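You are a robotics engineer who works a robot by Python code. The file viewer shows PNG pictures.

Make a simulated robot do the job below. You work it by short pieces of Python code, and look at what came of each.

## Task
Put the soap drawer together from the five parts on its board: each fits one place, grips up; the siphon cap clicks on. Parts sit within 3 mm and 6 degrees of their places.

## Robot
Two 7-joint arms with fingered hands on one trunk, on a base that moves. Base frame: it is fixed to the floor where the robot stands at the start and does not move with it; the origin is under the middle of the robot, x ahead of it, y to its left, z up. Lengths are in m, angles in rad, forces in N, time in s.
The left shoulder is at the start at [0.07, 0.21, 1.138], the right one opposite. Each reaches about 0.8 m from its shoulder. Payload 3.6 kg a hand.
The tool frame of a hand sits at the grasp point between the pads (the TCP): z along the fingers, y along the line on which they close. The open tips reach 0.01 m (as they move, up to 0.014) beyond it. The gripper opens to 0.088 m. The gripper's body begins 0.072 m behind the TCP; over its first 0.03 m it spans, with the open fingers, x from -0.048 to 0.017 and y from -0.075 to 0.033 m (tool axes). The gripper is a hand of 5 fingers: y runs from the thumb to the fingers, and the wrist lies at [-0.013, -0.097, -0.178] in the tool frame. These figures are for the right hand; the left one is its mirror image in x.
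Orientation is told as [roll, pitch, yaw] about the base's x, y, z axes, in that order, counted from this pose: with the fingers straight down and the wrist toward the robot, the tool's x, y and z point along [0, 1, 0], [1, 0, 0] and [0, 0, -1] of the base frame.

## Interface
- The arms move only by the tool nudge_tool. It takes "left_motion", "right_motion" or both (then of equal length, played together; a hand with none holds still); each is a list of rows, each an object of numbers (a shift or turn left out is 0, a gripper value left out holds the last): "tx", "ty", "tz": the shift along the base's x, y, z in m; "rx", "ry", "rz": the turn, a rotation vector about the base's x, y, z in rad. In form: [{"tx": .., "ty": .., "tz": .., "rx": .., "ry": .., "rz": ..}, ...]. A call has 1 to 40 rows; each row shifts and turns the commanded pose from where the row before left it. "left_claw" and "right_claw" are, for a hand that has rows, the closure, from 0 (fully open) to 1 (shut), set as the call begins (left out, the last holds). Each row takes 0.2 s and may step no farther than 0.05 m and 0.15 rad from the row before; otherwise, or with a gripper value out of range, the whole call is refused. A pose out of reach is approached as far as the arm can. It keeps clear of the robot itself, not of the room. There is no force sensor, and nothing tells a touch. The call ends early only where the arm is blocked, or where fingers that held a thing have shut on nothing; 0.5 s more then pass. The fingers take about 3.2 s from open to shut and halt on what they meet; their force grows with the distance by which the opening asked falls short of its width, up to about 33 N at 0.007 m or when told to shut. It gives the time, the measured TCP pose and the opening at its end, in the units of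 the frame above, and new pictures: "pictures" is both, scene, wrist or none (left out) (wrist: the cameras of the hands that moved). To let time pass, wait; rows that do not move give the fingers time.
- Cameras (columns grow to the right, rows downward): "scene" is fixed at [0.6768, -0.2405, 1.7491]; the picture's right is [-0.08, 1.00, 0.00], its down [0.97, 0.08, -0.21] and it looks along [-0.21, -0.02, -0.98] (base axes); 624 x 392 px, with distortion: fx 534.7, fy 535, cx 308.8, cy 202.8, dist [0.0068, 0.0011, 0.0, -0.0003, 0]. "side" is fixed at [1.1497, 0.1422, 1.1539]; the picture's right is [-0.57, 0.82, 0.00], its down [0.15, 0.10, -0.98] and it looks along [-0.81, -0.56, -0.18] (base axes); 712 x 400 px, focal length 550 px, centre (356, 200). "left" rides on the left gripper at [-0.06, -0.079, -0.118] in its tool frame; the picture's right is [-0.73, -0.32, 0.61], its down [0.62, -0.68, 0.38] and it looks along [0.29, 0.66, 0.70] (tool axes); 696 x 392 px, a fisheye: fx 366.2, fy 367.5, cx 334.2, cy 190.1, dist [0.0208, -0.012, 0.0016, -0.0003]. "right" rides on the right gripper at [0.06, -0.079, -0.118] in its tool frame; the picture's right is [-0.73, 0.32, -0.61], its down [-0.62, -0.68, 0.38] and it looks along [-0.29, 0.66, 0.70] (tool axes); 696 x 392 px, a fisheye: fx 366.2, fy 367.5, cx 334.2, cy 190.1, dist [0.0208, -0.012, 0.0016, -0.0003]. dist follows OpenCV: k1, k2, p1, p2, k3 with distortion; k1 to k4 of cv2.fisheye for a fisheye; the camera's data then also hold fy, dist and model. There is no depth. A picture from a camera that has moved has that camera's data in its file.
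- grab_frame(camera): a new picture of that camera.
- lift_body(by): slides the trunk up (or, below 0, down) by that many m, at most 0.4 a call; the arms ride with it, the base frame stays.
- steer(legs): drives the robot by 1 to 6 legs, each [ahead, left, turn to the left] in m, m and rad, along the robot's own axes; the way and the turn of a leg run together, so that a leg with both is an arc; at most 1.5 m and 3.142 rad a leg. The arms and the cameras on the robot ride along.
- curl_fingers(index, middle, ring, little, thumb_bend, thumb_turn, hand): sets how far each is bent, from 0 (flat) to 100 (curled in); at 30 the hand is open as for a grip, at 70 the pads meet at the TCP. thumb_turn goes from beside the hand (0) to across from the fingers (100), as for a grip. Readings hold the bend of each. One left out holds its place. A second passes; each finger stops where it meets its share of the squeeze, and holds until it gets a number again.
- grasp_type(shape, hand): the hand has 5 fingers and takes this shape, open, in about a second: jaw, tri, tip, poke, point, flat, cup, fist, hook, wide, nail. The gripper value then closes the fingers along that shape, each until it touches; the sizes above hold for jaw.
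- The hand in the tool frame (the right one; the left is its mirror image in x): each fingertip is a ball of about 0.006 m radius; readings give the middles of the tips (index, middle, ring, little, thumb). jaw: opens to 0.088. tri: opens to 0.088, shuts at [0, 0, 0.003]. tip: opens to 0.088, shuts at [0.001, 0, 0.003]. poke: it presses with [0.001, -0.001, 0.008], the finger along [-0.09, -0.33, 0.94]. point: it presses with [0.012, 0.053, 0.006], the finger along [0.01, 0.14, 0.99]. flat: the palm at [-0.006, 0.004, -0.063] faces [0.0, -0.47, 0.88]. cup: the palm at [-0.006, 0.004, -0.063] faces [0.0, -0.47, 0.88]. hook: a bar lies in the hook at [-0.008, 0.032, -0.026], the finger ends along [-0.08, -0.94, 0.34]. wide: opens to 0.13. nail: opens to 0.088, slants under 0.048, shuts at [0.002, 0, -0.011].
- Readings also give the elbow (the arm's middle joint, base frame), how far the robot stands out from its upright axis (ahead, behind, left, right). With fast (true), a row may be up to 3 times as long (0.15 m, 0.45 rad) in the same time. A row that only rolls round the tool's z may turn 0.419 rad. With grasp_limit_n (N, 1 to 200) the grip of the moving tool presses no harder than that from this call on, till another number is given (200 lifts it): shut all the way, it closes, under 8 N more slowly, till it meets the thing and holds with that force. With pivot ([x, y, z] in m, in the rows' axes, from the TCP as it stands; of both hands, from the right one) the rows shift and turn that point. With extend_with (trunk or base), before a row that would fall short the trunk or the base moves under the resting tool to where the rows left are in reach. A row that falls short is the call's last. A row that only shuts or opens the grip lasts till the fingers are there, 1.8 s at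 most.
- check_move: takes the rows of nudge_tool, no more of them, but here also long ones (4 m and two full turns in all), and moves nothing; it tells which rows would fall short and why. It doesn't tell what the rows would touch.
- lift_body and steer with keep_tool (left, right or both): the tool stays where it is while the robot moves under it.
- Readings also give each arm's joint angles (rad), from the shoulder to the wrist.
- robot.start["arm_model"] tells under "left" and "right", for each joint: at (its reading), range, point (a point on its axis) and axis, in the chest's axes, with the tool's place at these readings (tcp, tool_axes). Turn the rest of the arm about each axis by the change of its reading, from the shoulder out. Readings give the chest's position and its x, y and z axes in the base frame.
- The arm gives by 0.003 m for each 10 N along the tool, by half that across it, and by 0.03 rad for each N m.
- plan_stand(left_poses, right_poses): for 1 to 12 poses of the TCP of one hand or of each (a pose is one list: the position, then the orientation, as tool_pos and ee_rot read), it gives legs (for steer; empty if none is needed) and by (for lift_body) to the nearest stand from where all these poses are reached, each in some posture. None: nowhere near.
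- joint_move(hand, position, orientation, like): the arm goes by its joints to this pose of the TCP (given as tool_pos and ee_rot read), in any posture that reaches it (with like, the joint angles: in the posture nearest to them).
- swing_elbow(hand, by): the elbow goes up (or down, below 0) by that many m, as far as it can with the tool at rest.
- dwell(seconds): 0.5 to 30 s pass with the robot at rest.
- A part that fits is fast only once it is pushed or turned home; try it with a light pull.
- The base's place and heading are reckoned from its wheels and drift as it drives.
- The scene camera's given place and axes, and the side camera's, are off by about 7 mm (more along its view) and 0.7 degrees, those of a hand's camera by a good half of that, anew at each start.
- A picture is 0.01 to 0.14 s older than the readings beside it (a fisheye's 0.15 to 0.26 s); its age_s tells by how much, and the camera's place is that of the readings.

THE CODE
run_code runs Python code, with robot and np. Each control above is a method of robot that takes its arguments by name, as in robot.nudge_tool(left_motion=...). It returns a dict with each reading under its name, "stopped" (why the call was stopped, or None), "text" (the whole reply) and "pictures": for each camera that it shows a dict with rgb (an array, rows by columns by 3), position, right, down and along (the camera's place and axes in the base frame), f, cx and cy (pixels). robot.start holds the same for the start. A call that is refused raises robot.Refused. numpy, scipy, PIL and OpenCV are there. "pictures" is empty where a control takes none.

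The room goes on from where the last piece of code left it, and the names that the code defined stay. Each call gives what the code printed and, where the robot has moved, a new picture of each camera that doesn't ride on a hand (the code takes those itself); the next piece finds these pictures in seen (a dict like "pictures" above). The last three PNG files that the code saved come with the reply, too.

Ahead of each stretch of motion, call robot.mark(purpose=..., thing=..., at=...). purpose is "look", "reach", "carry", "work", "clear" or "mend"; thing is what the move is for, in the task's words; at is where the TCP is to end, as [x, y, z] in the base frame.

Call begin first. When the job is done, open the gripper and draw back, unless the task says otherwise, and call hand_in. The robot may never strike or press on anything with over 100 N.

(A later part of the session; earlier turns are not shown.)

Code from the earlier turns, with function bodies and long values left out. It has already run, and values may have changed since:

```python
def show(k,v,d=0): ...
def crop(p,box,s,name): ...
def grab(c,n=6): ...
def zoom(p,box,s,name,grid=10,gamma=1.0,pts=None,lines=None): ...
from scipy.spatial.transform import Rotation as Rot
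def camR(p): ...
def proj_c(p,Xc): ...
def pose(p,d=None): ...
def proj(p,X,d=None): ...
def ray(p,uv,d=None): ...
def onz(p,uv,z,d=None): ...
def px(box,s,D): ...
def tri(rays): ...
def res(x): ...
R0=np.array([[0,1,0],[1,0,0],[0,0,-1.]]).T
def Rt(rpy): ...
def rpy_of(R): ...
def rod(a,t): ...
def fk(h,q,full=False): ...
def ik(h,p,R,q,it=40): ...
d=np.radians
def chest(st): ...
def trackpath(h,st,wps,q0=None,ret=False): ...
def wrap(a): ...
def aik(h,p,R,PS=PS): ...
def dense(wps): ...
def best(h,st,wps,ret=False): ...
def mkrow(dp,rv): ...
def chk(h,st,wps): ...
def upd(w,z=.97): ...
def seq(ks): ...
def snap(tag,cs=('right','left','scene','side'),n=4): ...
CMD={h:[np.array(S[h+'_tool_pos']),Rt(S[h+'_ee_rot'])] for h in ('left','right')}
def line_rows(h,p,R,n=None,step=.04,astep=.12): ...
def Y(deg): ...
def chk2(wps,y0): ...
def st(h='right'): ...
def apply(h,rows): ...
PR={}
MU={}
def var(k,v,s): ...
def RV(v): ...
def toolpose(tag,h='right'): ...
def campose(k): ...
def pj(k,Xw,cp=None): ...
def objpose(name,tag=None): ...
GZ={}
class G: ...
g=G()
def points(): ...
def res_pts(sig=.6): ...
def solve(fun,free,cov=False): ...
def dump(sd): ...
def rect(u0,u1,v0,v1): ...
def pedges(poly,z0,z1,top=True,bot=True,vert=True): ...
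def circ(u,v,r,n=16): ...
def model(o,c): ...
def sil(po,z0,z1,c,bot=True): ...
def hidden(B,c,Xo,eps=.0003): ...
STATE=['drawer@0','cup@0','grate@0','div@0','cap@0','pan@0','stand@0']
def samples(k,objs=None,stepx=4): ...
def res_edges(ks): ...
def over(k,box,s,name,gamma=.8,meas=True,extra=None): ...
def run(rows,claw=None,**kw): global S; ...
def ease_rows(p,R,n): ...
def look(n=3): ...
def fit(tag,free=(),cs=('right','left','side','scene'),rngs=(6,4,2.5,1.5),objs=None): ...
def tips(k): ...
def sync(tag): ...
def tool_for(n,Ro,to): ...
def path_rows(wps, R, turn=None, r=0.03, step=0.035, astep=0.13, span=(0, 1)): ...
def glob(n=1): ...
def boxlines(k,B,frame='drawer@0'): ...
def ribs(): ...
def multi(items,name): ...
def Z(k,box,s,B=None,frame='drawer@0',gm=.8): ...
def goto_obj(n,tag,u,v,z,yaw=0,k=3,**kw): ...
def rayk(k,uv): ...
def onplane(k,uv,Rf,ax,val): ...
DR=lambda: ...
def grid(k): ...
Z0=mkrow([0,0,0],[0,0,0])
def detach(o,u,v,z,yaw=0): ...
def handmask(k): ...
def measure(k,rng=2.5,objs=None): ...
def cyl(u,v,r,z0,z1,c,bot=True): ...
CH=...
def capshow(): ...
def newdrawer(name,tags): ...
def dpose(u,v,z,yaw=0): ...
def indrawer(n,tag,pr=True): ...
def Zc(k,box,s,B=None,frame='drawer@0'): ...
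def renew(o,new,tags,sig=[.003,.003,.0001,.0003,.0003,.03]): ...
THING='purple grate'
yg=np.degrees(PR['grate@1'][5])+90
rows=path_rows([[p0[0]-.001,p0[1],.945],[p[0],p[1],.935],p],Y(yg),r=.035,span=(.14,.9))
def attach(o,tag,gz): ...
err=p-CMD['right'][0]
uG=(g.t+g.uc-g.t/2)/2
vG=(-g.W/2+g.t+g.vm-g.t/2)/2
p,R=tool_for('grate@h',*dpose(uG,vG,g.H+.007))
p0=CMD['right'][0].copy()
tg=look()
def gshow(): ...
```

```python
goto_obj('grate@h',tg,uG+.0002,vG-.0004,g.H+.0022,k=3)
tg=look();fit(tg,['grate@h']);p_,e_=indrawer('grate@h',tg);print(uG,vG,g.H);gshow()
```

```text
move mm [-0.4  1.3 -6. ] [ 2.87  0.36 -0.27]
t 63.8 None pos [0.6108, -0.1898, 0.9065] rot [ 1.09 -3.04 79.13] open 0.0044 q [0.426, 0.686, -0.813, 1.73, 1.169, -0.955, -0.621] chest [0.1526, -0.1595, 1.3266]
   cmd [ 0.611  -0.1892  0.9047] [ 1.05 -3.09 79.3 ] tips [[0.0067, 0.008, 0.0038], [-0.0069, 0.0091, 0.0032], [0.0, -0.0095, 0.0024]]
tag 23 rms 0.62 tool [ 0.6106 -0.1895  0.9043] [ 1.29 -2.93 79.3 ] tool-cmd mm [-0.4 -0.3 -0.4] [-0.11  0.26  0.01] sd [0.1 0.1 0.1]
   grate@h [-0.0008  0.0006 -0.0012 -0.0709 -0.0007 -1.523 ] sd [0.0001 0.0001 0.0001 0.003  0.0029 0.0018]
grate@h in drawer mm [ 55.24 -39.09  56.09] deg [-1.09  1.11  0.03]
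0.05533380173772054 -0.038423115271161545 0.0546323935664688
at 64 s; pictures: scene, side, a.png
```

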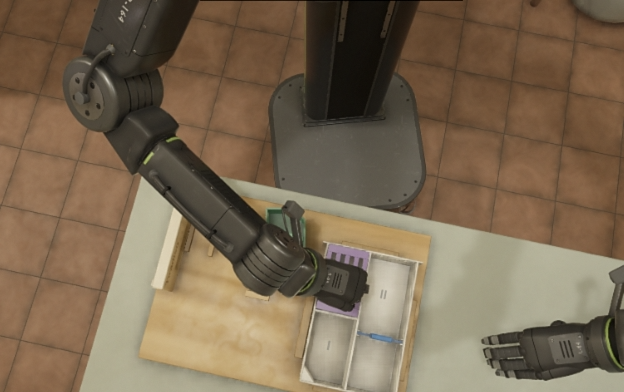

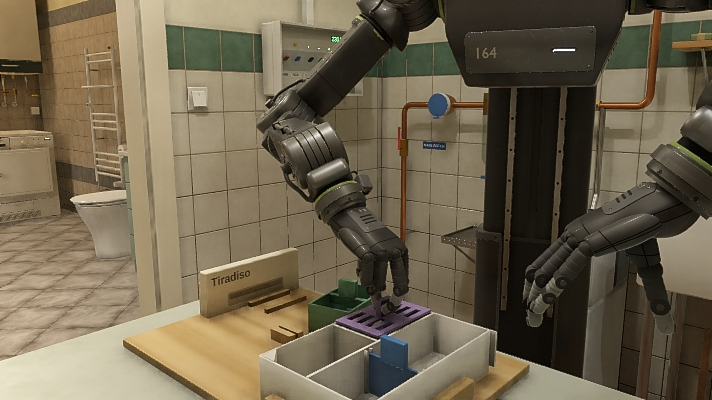

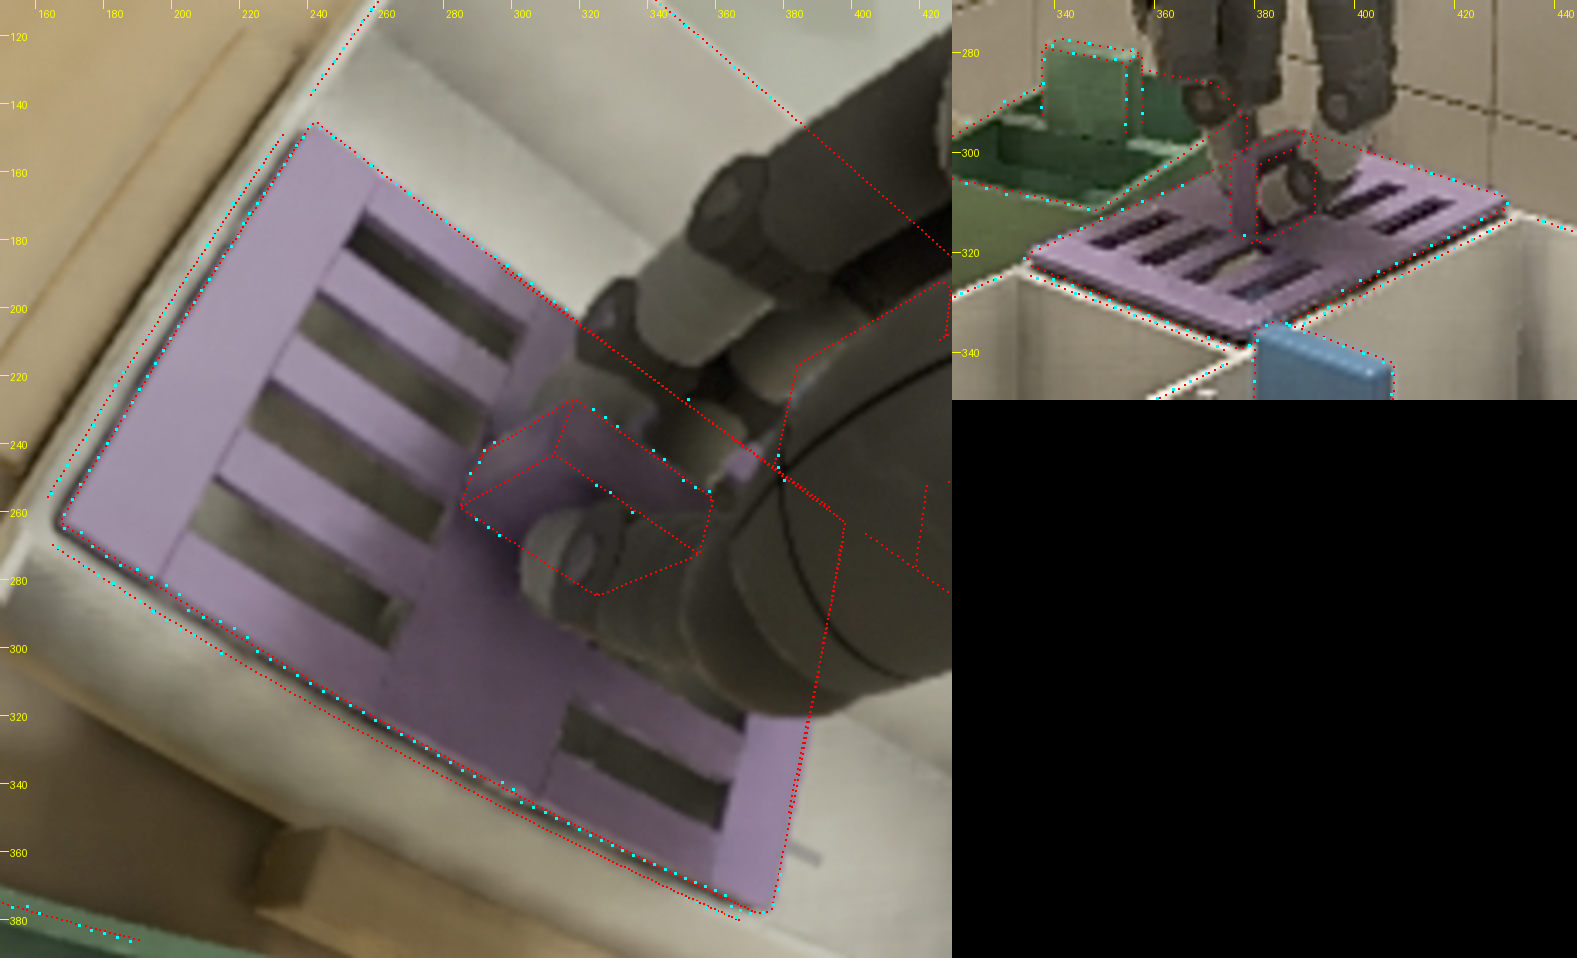

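```python
robot.mark(purpose='carry',thing=THING,at=(CMD['right'][0]+[0,.0005,-.0097]).tolist())
run([mkrow([0.0001,.0005,-.0007],[0,0,0])]+[mkrow([0,0,-z],[0,0,0]) for z in (.002,.003,.0025,.0015)])
tg=look();fit(tg,['grate@h']);p_,e_=indrawer('grate@h',tg);gshow()
```

```text
t 65.2 None pos [0.6109, -0.1881, 0.8967] rot [ 1.03 -3.04 79.07] open 0.0042 q [0.419, 0.674, -0.819, 1.7, 1.171, -0.937, -0.646] chest [0.1525, -0.1595, 1.3266]
   cmd [ 0.6111 -0.1887  0.895 ] [ 1.05 -3.09 79.3 ] tips [[0.0073, 0.0073, 0.0042], [-0.008, 0.0079, 0.0031], [-0.0007, -0.0101, 0.002]]
tag 24 rms 0.55 tool [ 0.6103 -0.1884  0.8954] [ 1.01 -3.1  79.12] tool-cmd mm [-0.8  0.3  0.4] [ 0.01 -0.05 -0.18] sd [0.1 0.1 0.1]
   grate@h [-0.0012  0.0012 -0.0006 -0.0422 -0.0303 -1.5166] sd [0.0001 0.0001 0.0001 0.0037 0.004  0.0025]
grate@h in drawer mm [ 54.7  -37.94  47.67] deg [ 0.73 -0.89  0.16]
at 65 s; pictures: scene, side, a.png
```

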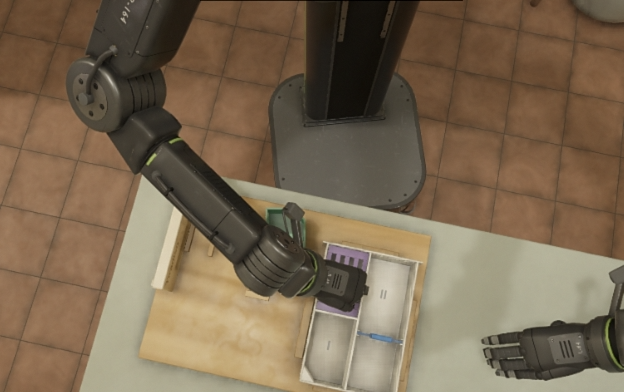

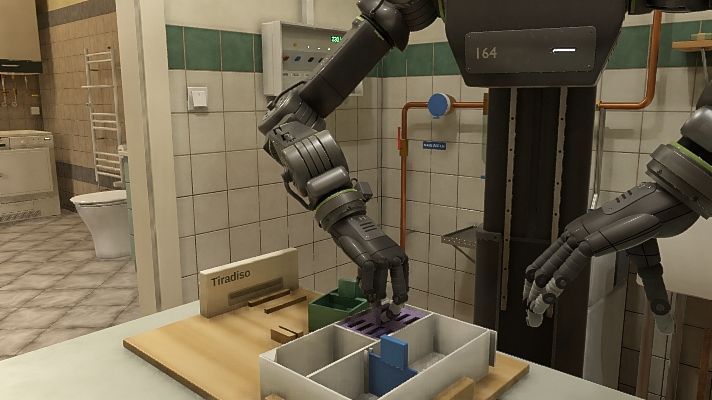

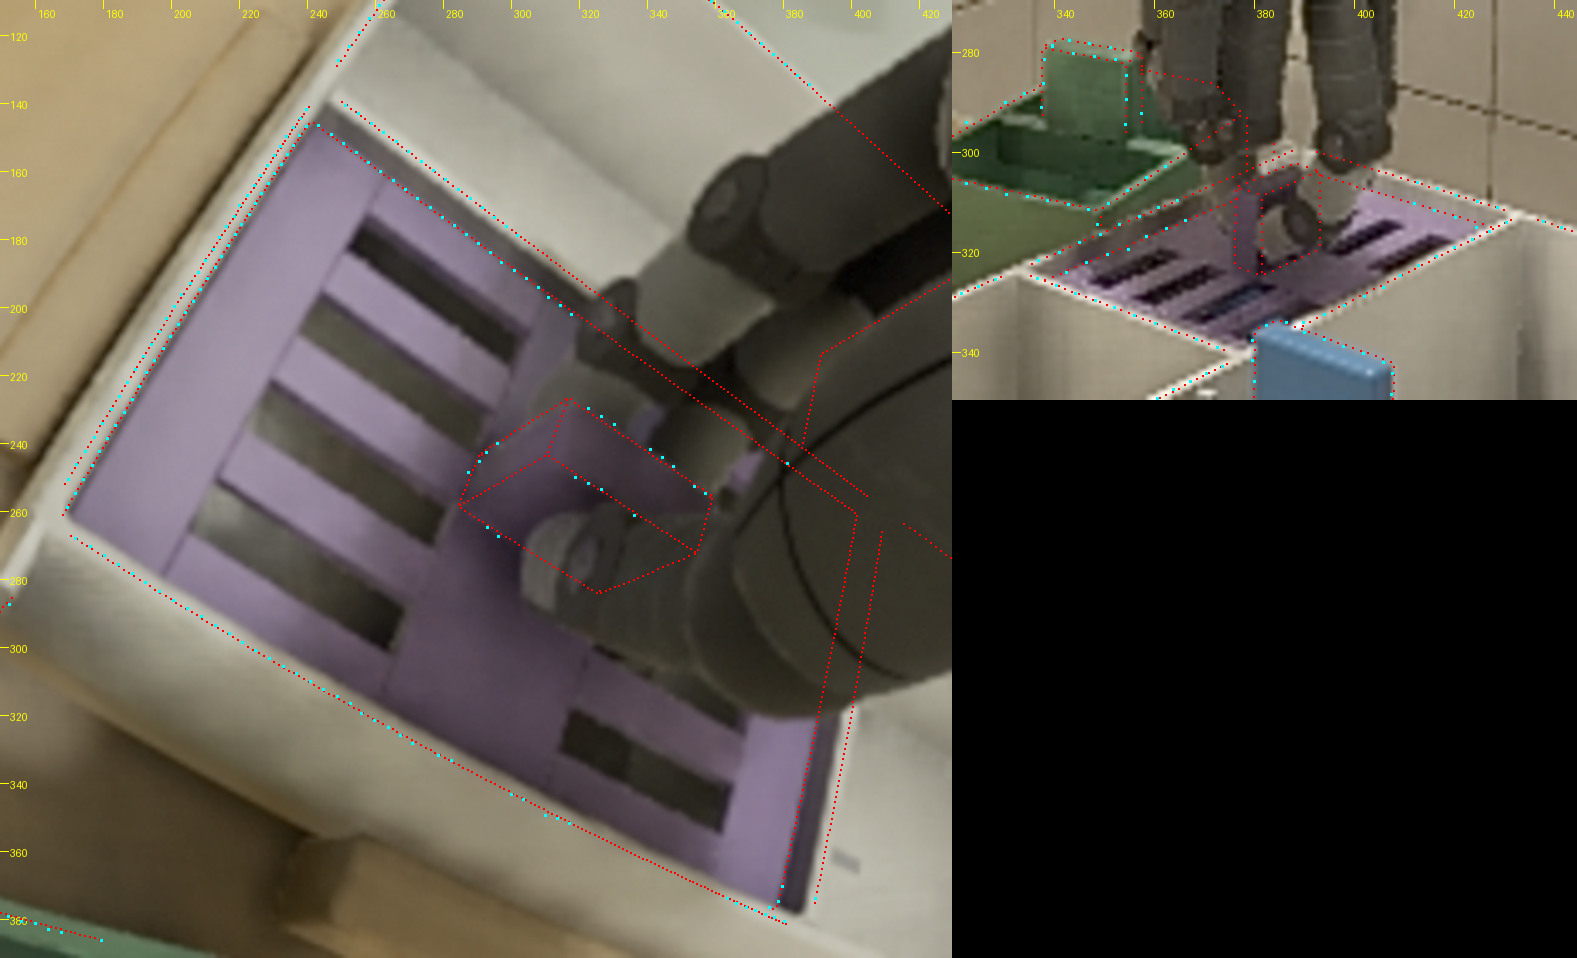

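```python
p0=CMD['right'][0].copy()
robot.mark(purpose='clear',thing=THING,at=[p0[0],p0[1],.94])
run([mkrow([0,0,-.0005],[0,0,0])]+[Z0]*2,claw=.75)
detach('grate',uG,vG,.0465)
THING='front panel';pp_=objpose('pan@1')[1];yp=np.degrees(PR['pan@1'][5])+180;p=pp_+[0,0,.098]
rows=path_rows([[p0[0],p0[1],.955],[p[0],p[1],.955],p],Y(yp),r=.03,span=(.12,.9));ck=robot.check_move(right_motion=rows)['text'];print(ck)
assert ck.startswith('every')
robot.mark(purpose='reach',thing=THING,at=p.tolist())
run(rows,claw=.6)
tg=look();fit(tg,['grate@p','drawer@1','pan@1']);indrawer('grate@p',tg)
over((tg,'right'),(0,0,696,392),2.2,'a.png',.9,False);over((tg,'side'),(320,280,445,360),7,'c.png')
```

```text
t 66.9 None pos [0.6113, -0.1881, 0.8957] rot [ 1.03 -3.15 79.13] open 0.0232 q [0.419, 0.672, -0.82, 1.698, 1.169, -0.935, -0.648] chest [0.1525, -0.1595, 1.3266]
   cmd [ 0.6111 -0.1887  0.8945] [ 1.05 -3.09 79.3 ] tips [[0.0071, 0.0171, 0.0028], [-0.007, 0.0155, 0.0028], [0.0001, -0.0176, 0.0014]]
every row is in reach
right fingertips at the last pose, as now bent (base frame): [[0.551, -0.449, 0.928], [0.565, -0.452, 0.928], [0.575, -0.476, 0.977], [0.585, -0.478, 0.983], [0.553, -0.485, 0.929]]
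t 70.8 None pos [0.557, -0.4654, 0.9306] rot [ 0.17 -0.34 81.76] open 0.0363 q [-0.129, 1.429, -0.469, 1.763, 2.065, -0.775, -1.463] chest [0.1518, -0.1613, 1.3269]
   cmd [ 0.5561 -0.4664  0.9302] [ 0.    0.   81.98] tips [[0.0069, 0.0239, 0.0032], [-0.0069, 0.0225, 0.0036], [-0.0001, -0.025, 0.0021]]
tag 25 rms 0.61 tool [ 0.5571 -0.4656  0.9294] [ 0.02 -0.37 81.76] tool-cmd mm [ 1.   0.9 -0.8] [ 0.36 -0.03 -0.22] sd [0.1 0.2 0.2]
   grate@p [ 0.6106 -0.1887  0.0478  0.0594 -0.0359 -0.1476] sd [0.0001 0.0001 0.0001 0.005  0.0038 0.0045]
   drawer@1 [ 0.5602 -0.1441 -0.      0.0001 -0.0003 -0.1371] sd [0.0001 0.0001 0.0001 0.0003 0.0003 0.001 ]
   pan@1 [ 0.5561 -0.4666  0.0002  0.      0.     -1.7125] sd [0.0001 0.0001 0.0001 0.0003 0.0003 0.0012]
grate@p in drawer mm [ 56.01 -37.3   47.77] deg [ 3.4  -2.04 -0.66]
at 71 s; pictures: scene, side, a.png, c.png
```

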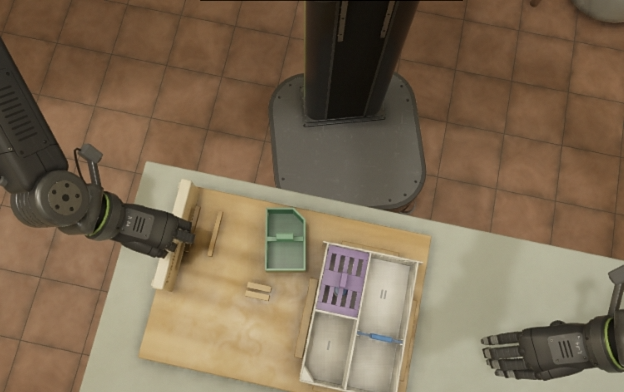

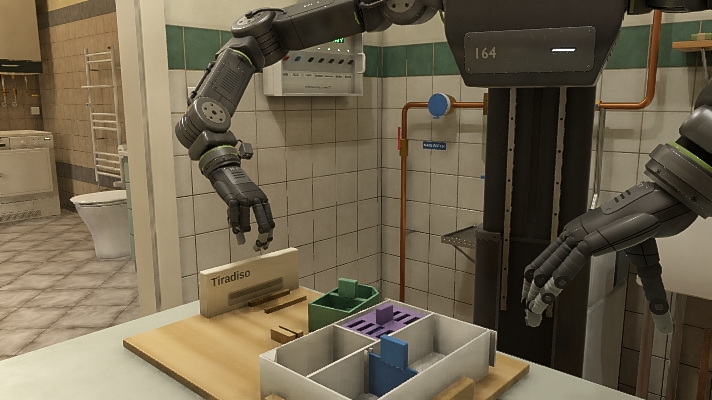

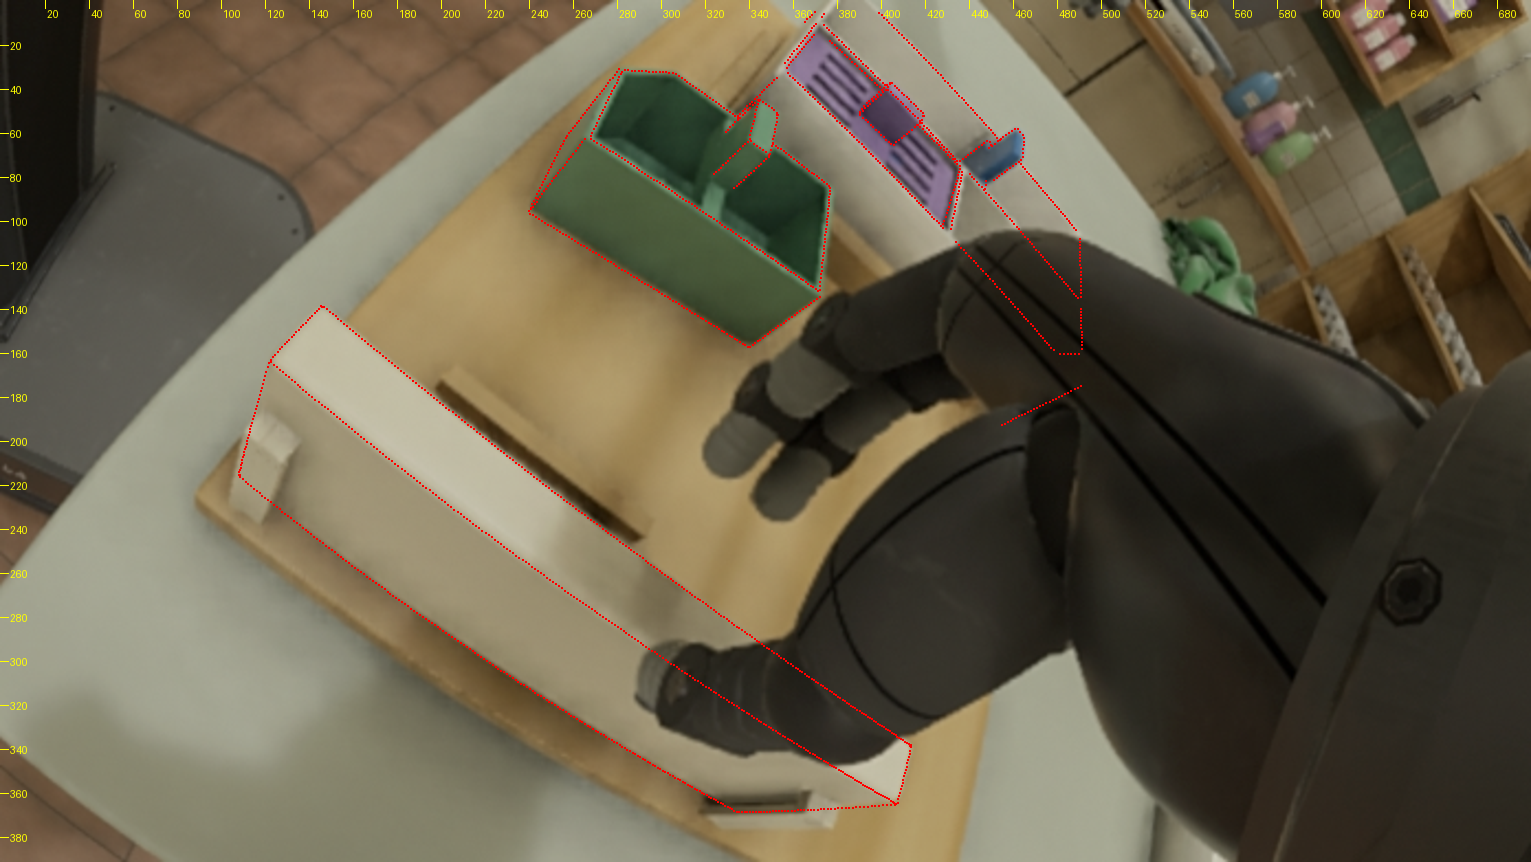

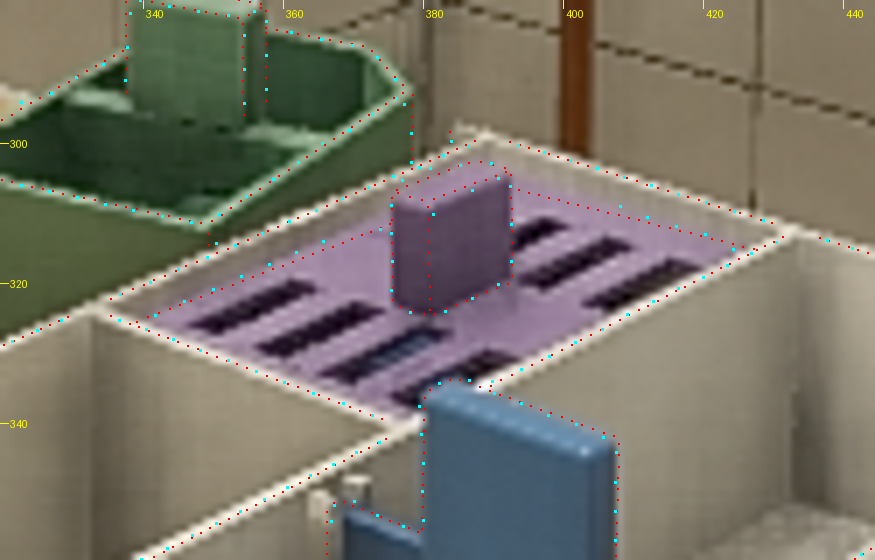

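```python
CH['grate']=lambda a:(a[...,2]-a[...,1])*3
PR['grate@p']=MU['grate@p'].copy()
fit(tg,['grate@p'],rngs=(3,2,1.5));indrawer('grate@p',tg)
multi([Zc((tg,'right'),(90,150,160,245),8),Zc((tg,'right'),(305,335,420,385),8)],'a.png')
multi([Zc((19,'right'),(80,315,175,385),8),Zc((20,'right'),(90,280,200,370),7)],'b.png')
multi([Zc((2,'left'),(470,0,530,110),8),Zc((0,'side'),(475,320,505,380),14),Zc((0,'right'),(210,270,255,315),14)],'c.png')
```

```text
tag 25 rms 0.58 tool [ 0.5571 -0.4655  0.9294] [ 0.02 -0.37 81.76] tool-cmd mm [ 1.   0.9 -0.8] [ 0.36 -0.03 -0.22] sd [0.1 0.1 0.2]
   grate@p [ 0.6103 -0.1895  0.0476  0.0119 -0.0097 -0.1353] sd [0.0001 0.0001 0.0001 0.0048 0.0035 0.0043]
grate@p in drawer mm [ 55.8  -38.12  47.58] deg [ 0.68 -0.54  0.1 ]
at 71 s; pictures: a.png, b.png, c.png
```

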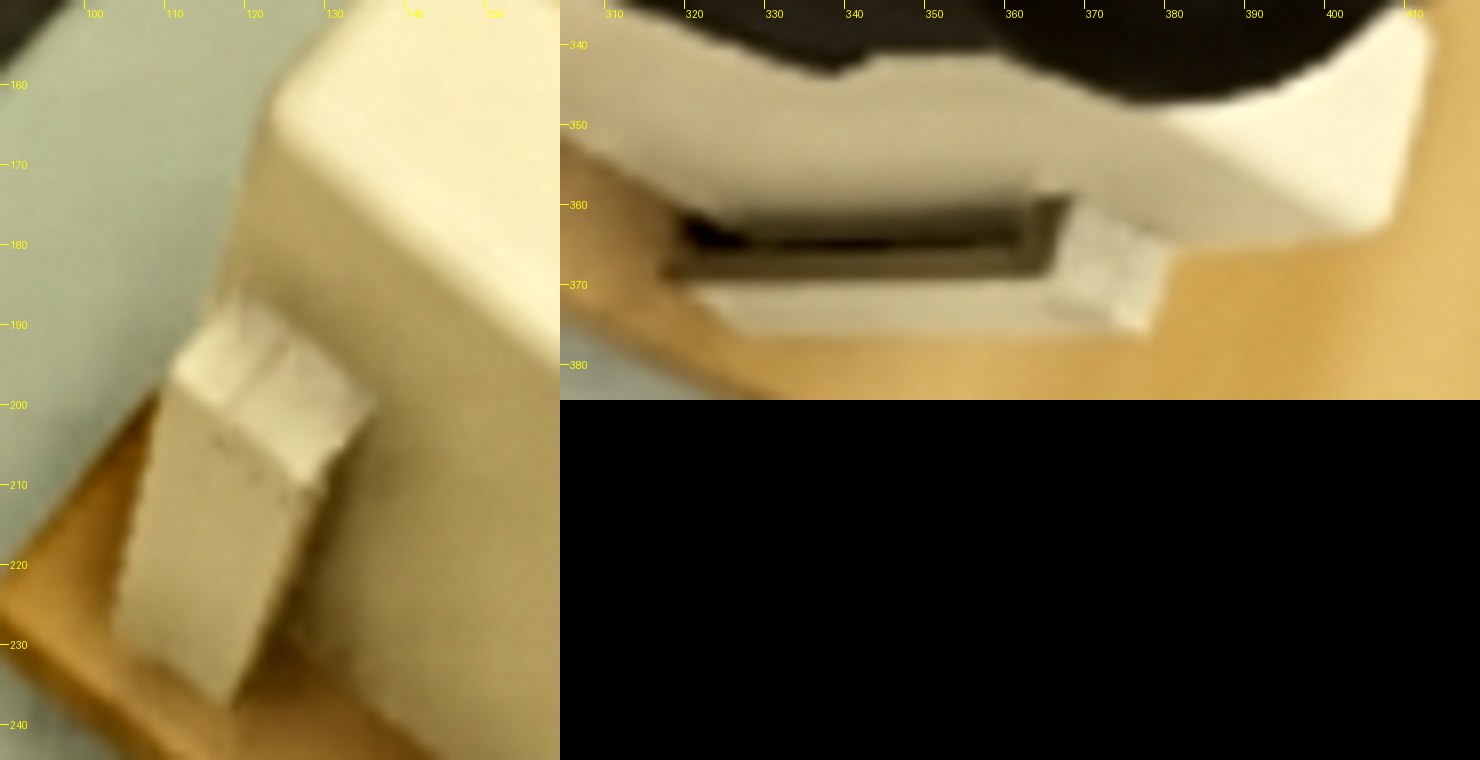

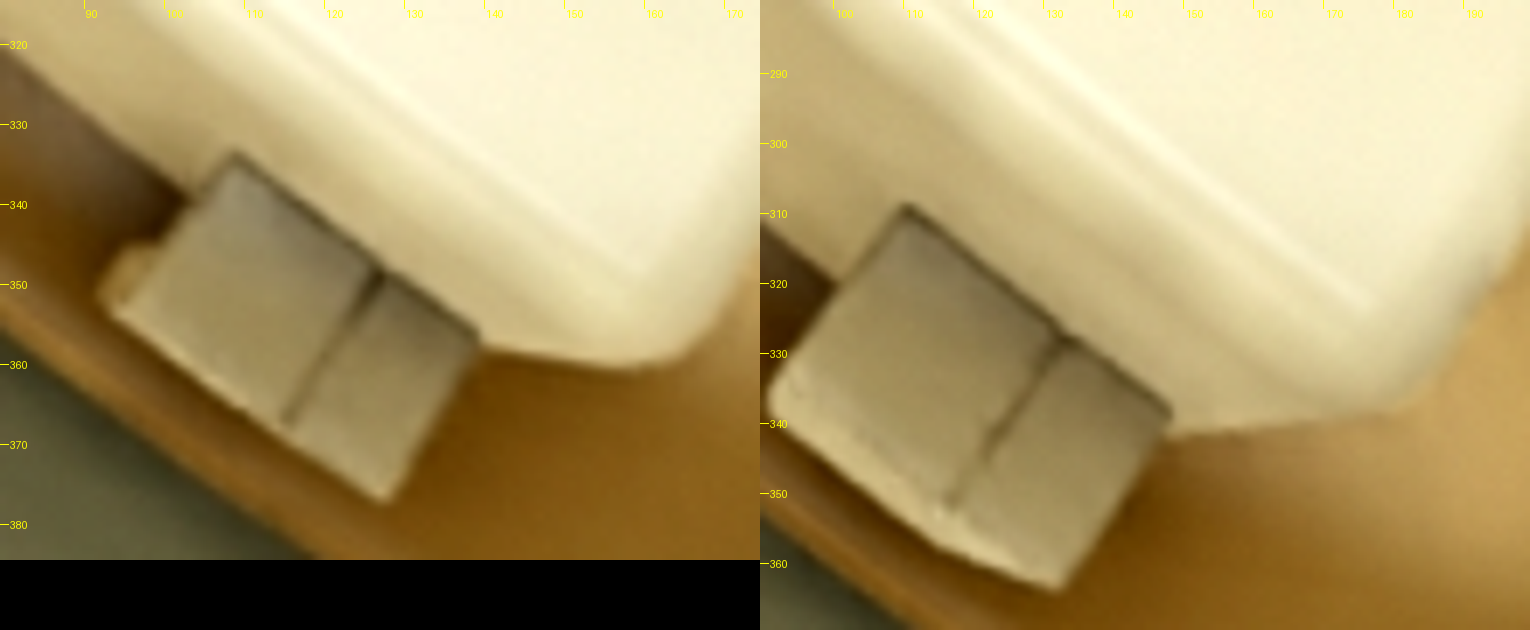

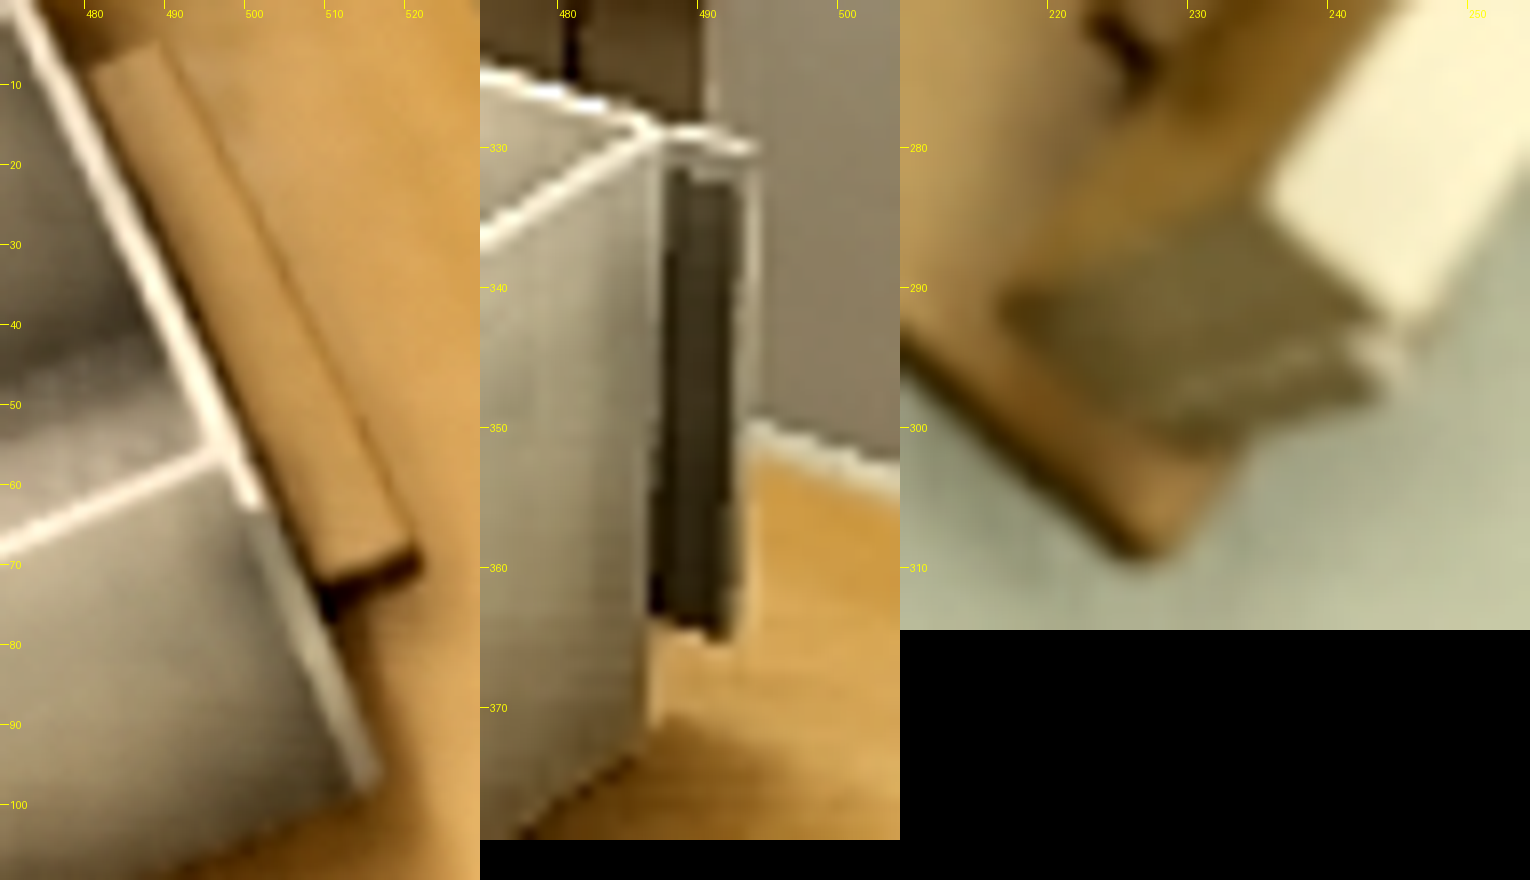

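```python
PF=objpose('pan@1')
def triF(obs,F):
    x=tri([rayk(k,uv) for k,uv in obs]);return (F[0].T@(x-F[1])*1e3).round(1),[round(float(np.linalg.norm(pj(k,x)[0]-uv)),1) for k,uv in obs]
k19,k20,k25=(19,'right'),(20,'right'),(25,'right')
print('inner face',triF([(k19,(109,333.5)),(k20,(110.4,308.6)),(k25,(368.9,358.6))],PF))
print('outer back',triF([(k19,(127.6,377.4)),(k20,(132.4,363.9)),(k25,(378.3,376.8))],PF))
print('inner back',triF([(k19,(94.1,353.3)),(k25,(365.6,369.4))],PF))
print('outer face',triF([(k19,(139.8,356)),(k20,(148.6,337.8)),(k25,(380.8,365.8))],PF))
f25=lambda x,y:(305+(x-560)/8-.5,335+y/8-.5)
yi=triF([(k19,(109,333.5)),(k20,(110.4,308.6)),(k25,(368.9,358.6))],PF)[0]/1e3
print('seam',onplane(k19,(127.6,348.3),PF,2,yi[2]),onplane(k20,(133.4,327.2),PF,2,yi[2]))
for nm,q in dict(stop_under=(1030,199),lip_in_top=(1020,248),lip_bot_out=(660,278),lip_bot_in=(674,252),face_bot=(685,215)).items(): print(nm,onplane(k25,f25(*q),PF,1,yi[1]))
for q in [(170,372),(312,487),(377,405),(238,292)]: print('near ch',onplane(k25,(90+q[0]/8-.5,150+q[1]/8-.5),PF,2,yi[2]))
D0=objpose('drawer@0')
print('bar corner L',triF([((2,'left'),(470+417/8-.5,542/8-.5)),((0,'left'),(390+677/5-.5,20+1257/5-.5)),((0,'right'),(10+210/4.4-.5,371/4.4-.5))],D0))
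print('bar corner R',triF([((2,'left'),(470+157/8-.5,42/8-.5)),((0,'left'),(390+1099/5-.5,20+995/5-.5)),((0,'right'),(10+388/4.4-.5,583/4.4-.5))],D0))
print('flange bottom',onplane((0,'side'),(492,365.3),D0,0,.0023),onplane((2,'left'),(515.5,98),D0,1,.082))
print('flange end',[onplane((2,'left'),(470+x/8-.5,y/8-.5),D0,1,.082) for x,y in [(238,509),(262,500),(300,640),(322,630)]])
```

```text
inner face (array([ 8.6, 76.2, 48.7]), [0.1, 0.4, 0.2])
outer back (array([15.7, 86.8, 49. ]), [0.6, 1.4, 0.8])
inner back (array([15.8, 75.9, 49.1]), [0.5, 0.2])
outer face (array([ 8.7, 86.6, 48.7]), [0.6, 0.9, 0.6])
seam [0.0088 0.0826 0.0487] [0.0086 0.0825 0.0487]
stop_under [0.009  0.0762 0.0438]
lip_in_top [0.0131 0.0762 0.0445]
lip_bot_out [ 0.0149  0.0762 -0.0009]
lip_bot_in [ 0.0124  0.0762 -0.0003]
face_bot [ 0.0088  0.0762 -0.0007]
near ch [ 0.016  -0.0871  0.0487]
near ch [ 0.0159 -0.0764  0.0487]
near ch [ 0.0093 -0.0764  0.0487]
near ch [ 0.0094 -0.0871  0.0487]
bar corner L (array([-13.7,  48.4,   6. ]), [0.7, 0.9, 0.5])
bar corner R (array([-12.9, -49.3,   5.7]), [0.1, 0.9, 0.7])
flange bottom [0.0023 0.0823 0.0124] [0.0017 0.082  0.011 ]
flange end [array([0.0028, 0.082 , 0.0558]), array([0.0004, 0.082 , 0.0557]), array([0.0023, 0.082 , 0.036 ]), array([-0.    ,  0.082 ,  0.0361])]
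at 71 s; pictures: none, as the robot has not moved
```

```python
_model=model
def model(o,c):
    B,E=_model(o,c)
    if o=='pan' and USECH[0]:
        a=g.pt/2;b=g.pw/2;m=.004;r=.0003
        po=rect(-a+r,a-r,-b+r,b-r);E=[]
        for e in sil(po,r,g.ph-r,c):
            e=np.array(e);dv=e[3:6]-e[:3];dv/=np.linalg.norm(dv);e[:3]+=dv*m;e[3:6]-=dv*m;E.append(tuple(e))
        B=[(po,r,g.ph-r)]
        for s in(-1,1):
            ch=rect(a,a+.0071,*sorted((s*.0762,s*.0869)));B.append((ch,0,.0488));E+=[e for e in sil(ch,0,.0488,c) if e[0]>a+.001 or e[3]>a+.001]
        E=np.array(E)
    return B,E
USECH=[True]
fit(tg,['pan@1'],rngs=(2,1.5))
sync(tg);yp=np.degrees(PR['pan@1'][5])+180;p=objpose('pan@1')[1]+[0,0,.0603]
robot.mark(purpose='reach',thing=THING,at=p.tolist())
run(ease_rows(p,Y(yp),5),claw=.66)
tg=look();fit(tg,cs=('right',));sync(tg);err=p-CMD['right'][0];print(err)
if np.abs(err).max()<.0035:
    run([mkrow(err*.6*(np.abs(err)>.0008),[0,0,0])]+[Z0]*8,claw=1.0,grasp_limit_n=14)
    attach('pan',tg,.057)
    tg=look();fit(tg,['pan@h'],cs=('right','side','scene'),rngs=(10,8,6,4,2.5,1.5));print(objpose('pan@h',tg)[1],np.degrees(Rot.from_matrix(objpose('pan@h',tg)[0]).as_euler('xyz')))
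multi([lambda n:over((tg,'right'),(80,60,480,392),2.6,n,.9),lambda n:over((tg,'side'),(185,220,310,330),4.5,n,.7)],'a.png')
```

```text
tag 25 rms 0.58 tool [ 0.5573 -0.4655  0.9288] [ 0.01 -0.49 81.8 ] tool-cmd mm [ 1.3  0.9 -1.5] [ 0.49 -0.06 -0.18] sd [0.1 0.2 0.1]
   pan@1 [ 0.556  -0.4664  0.0003 -0.0001 -0.0002 -1.7138] sd [0.0001 0.0001 0.0001 0.0003 0.0003 0.001 ]
t 72.2 None pos [0.5568, -0.4689, 0.8932] rot [-0.06  0.11 81.7 ] open 0.0288 q [-0.072, 1.328, -0.545, 1.667, 2.004, -0.787, -1.506] chest [0.1518, -0.1613, 1.3271]
   cmd [ 0.556  -0.4664  0.8926] [ 0.    0.   81.81] tips [[0.0072, 0.0219, 0.0031], [-0.0075, 0.0215, 0.0036], [-0.0003, -0.0218, 0.0029]]
tag 26 rms 0.74 tool [ 0.556  -0.4689  0.8921] [-0.02 -0.03 81.84] tool-cmd mm [ 0.1 -2.5 -0.6] [ 0.03 -0.02  0.04] sd [0.1 0.1 0.1]
[-0.0001  0.0025  0.0006]
t 74.2 None pos [0.5556, -0.4673, 0.8928] rot [-0.06  0.11 81.7 ] open 0.0138 q [-0.068, 1.326, -0.546, 1.67, 1.998, -0.785, -1.499] chest [0.1519, -0.1614, 1.3271]
   cmd [ 0.556  -0.4674  0.8921] [-0.02 -0.03 81.84] tips [[0.0069, 0.0128, 0.0031], [-0.0079, 0.0118, 0.0038], [-0.001, -0.0118, 0.0023]]
tag 27 rms 0.59 tool [ 0.5553 -0.4677  0.8919] [-0.14  0.2  81.8 ] tool-cmd mm [-0.7 -0.3 -0.2] [-0.25 -0.08 -0.05] sd [0.1 0.2 0.2]
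   pan@h [ 0.0003 -0.0005 -0.0017 -0.0008 -0.0319  3.129 ] sd [0.0002 0.0001 0.0002 0.002  0.0027 0.0011]
[ 0.5556 -0.4695  0.8332] [  0.0948  -2.0256 -98.9273]
at 74 s; pictures: scene, side, a.png
```

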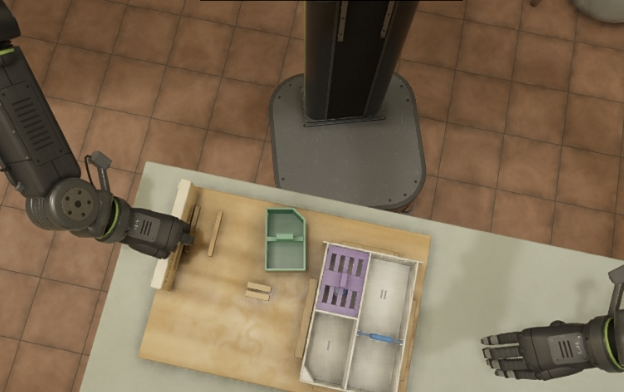

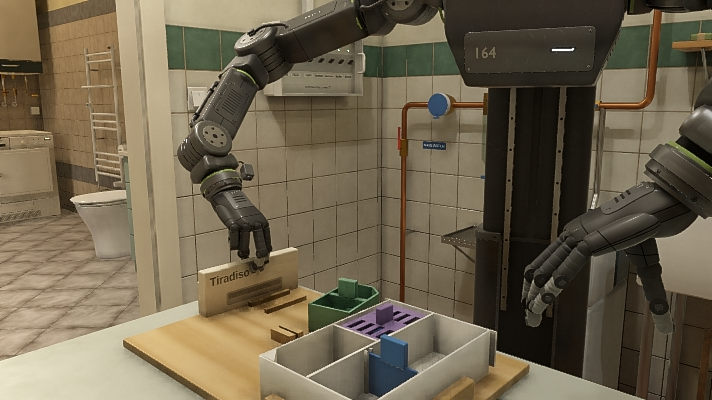

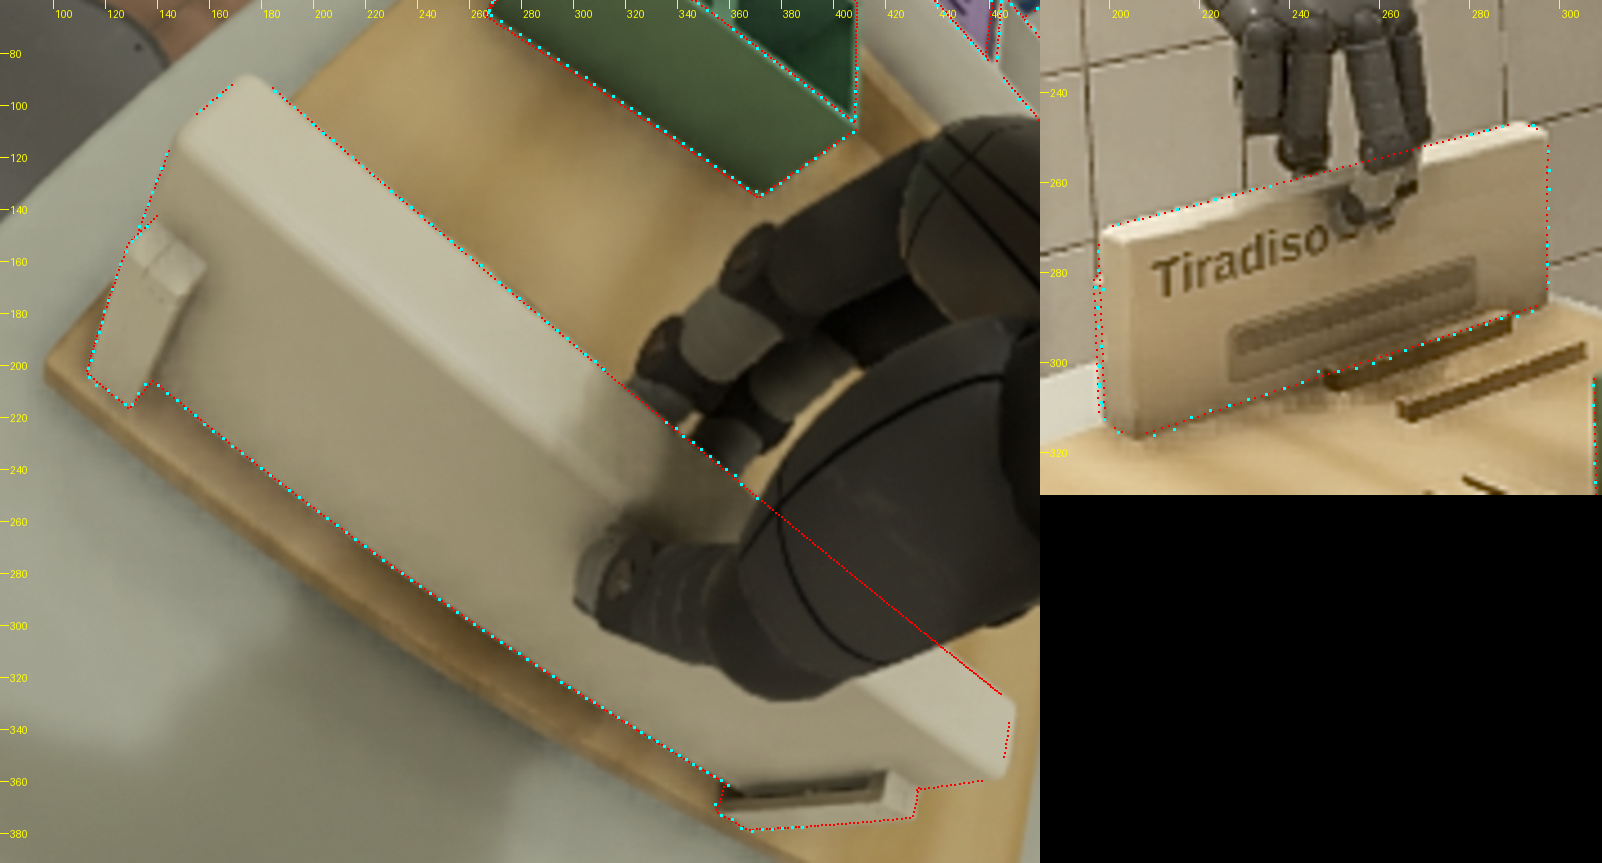

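```python
uP=g.t/2-.01095
p,R=tool_for('pan@h',*dpose(uP,0,g.H+.009));p0=CMD['right'][0].copy();print(p,np.degrees(rpy_of(R)))
rows=path_rows([[p0[0],p0[1],.985],[p[0],p[1],.985],p],R,turn=d(90),r=.03,span=(.12,.85),step=.03,astep=.11)
ck=robot.check_move(right_motion=rows+[mkrow([0,0,-.055],[0,0,0])])['text'];print(len(rows),ck)
assert ck.startswith('every')
robot.mark(purpose='carry',thing=THING,at=p.tolist())
run(rows)
tg=look();fit(tg,['pan@h'],rngs=(10,8,6,4,2.5,1.5));indrawer('pan@h',tg);print(uP)
def pshow():
    over((tg,'right'),(80,60,480,392),3.5,'a.png',.9);multi([lambda n:over((tg,'side'),(370,225,520,380),5,n,.8),lambda n:over((tg,'left'),(420,0,540,110),7,n,.8)],'b.png')
pshow()
```

```text
[ 0.5508 -0.1433  0.9544] [ -0.0724  -1.8134 172.8691]
28 every row is in reach
right fingertips at the last pose, as now bent (base frame): [[0.535, -0.148, 0.899], [0.537, -0.133, 0.899], [0.559, -0.123, 0.955], [0.561, -0.113, 0.96], [0.561, -0.144, 0.9]]
t 80.3 None pos [0.5496, -0.1417, 0.9584] rot [  0.29  -1.55 172.57] open 0.0134 q [1.431, 0.342, -2.005, 1.436, 2.192, -1.267, -1.979] chest [0.1527, -0.159, 1.3294]
   cmd [ 0.5508 -0.1433  0.9544] [ -0.07  -1.81 172.87] tips [[0.0075, 0.0126, 0.0029], [-0.0079, 0.0118, 0.0038], [-0.0005, -0.0128, 0.002]]
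tag 28 rms 0.64 tool [ 0.5485 -0.1414  0.9572] [  0.24  -1.68 172.77] tool-cmd mm [-2.3  1.9  2.8] [-0.33 -0.1  -0.09] sd [0.1 0.1 0.1]
   pan@h [-0.0001 -0.0007 -0.0009 -0.004  -0.0285  3.1759] sd [0.0002 0.0001 0.0002 0.0018 0.0025 0.0011]
pan@h in drawer mm [-11.95   1.3   67.16] deg [-0.42  0.07  2.59]
-0.009802770459046747
at 80 s; pictures: scene, side, a.png, b.png
```

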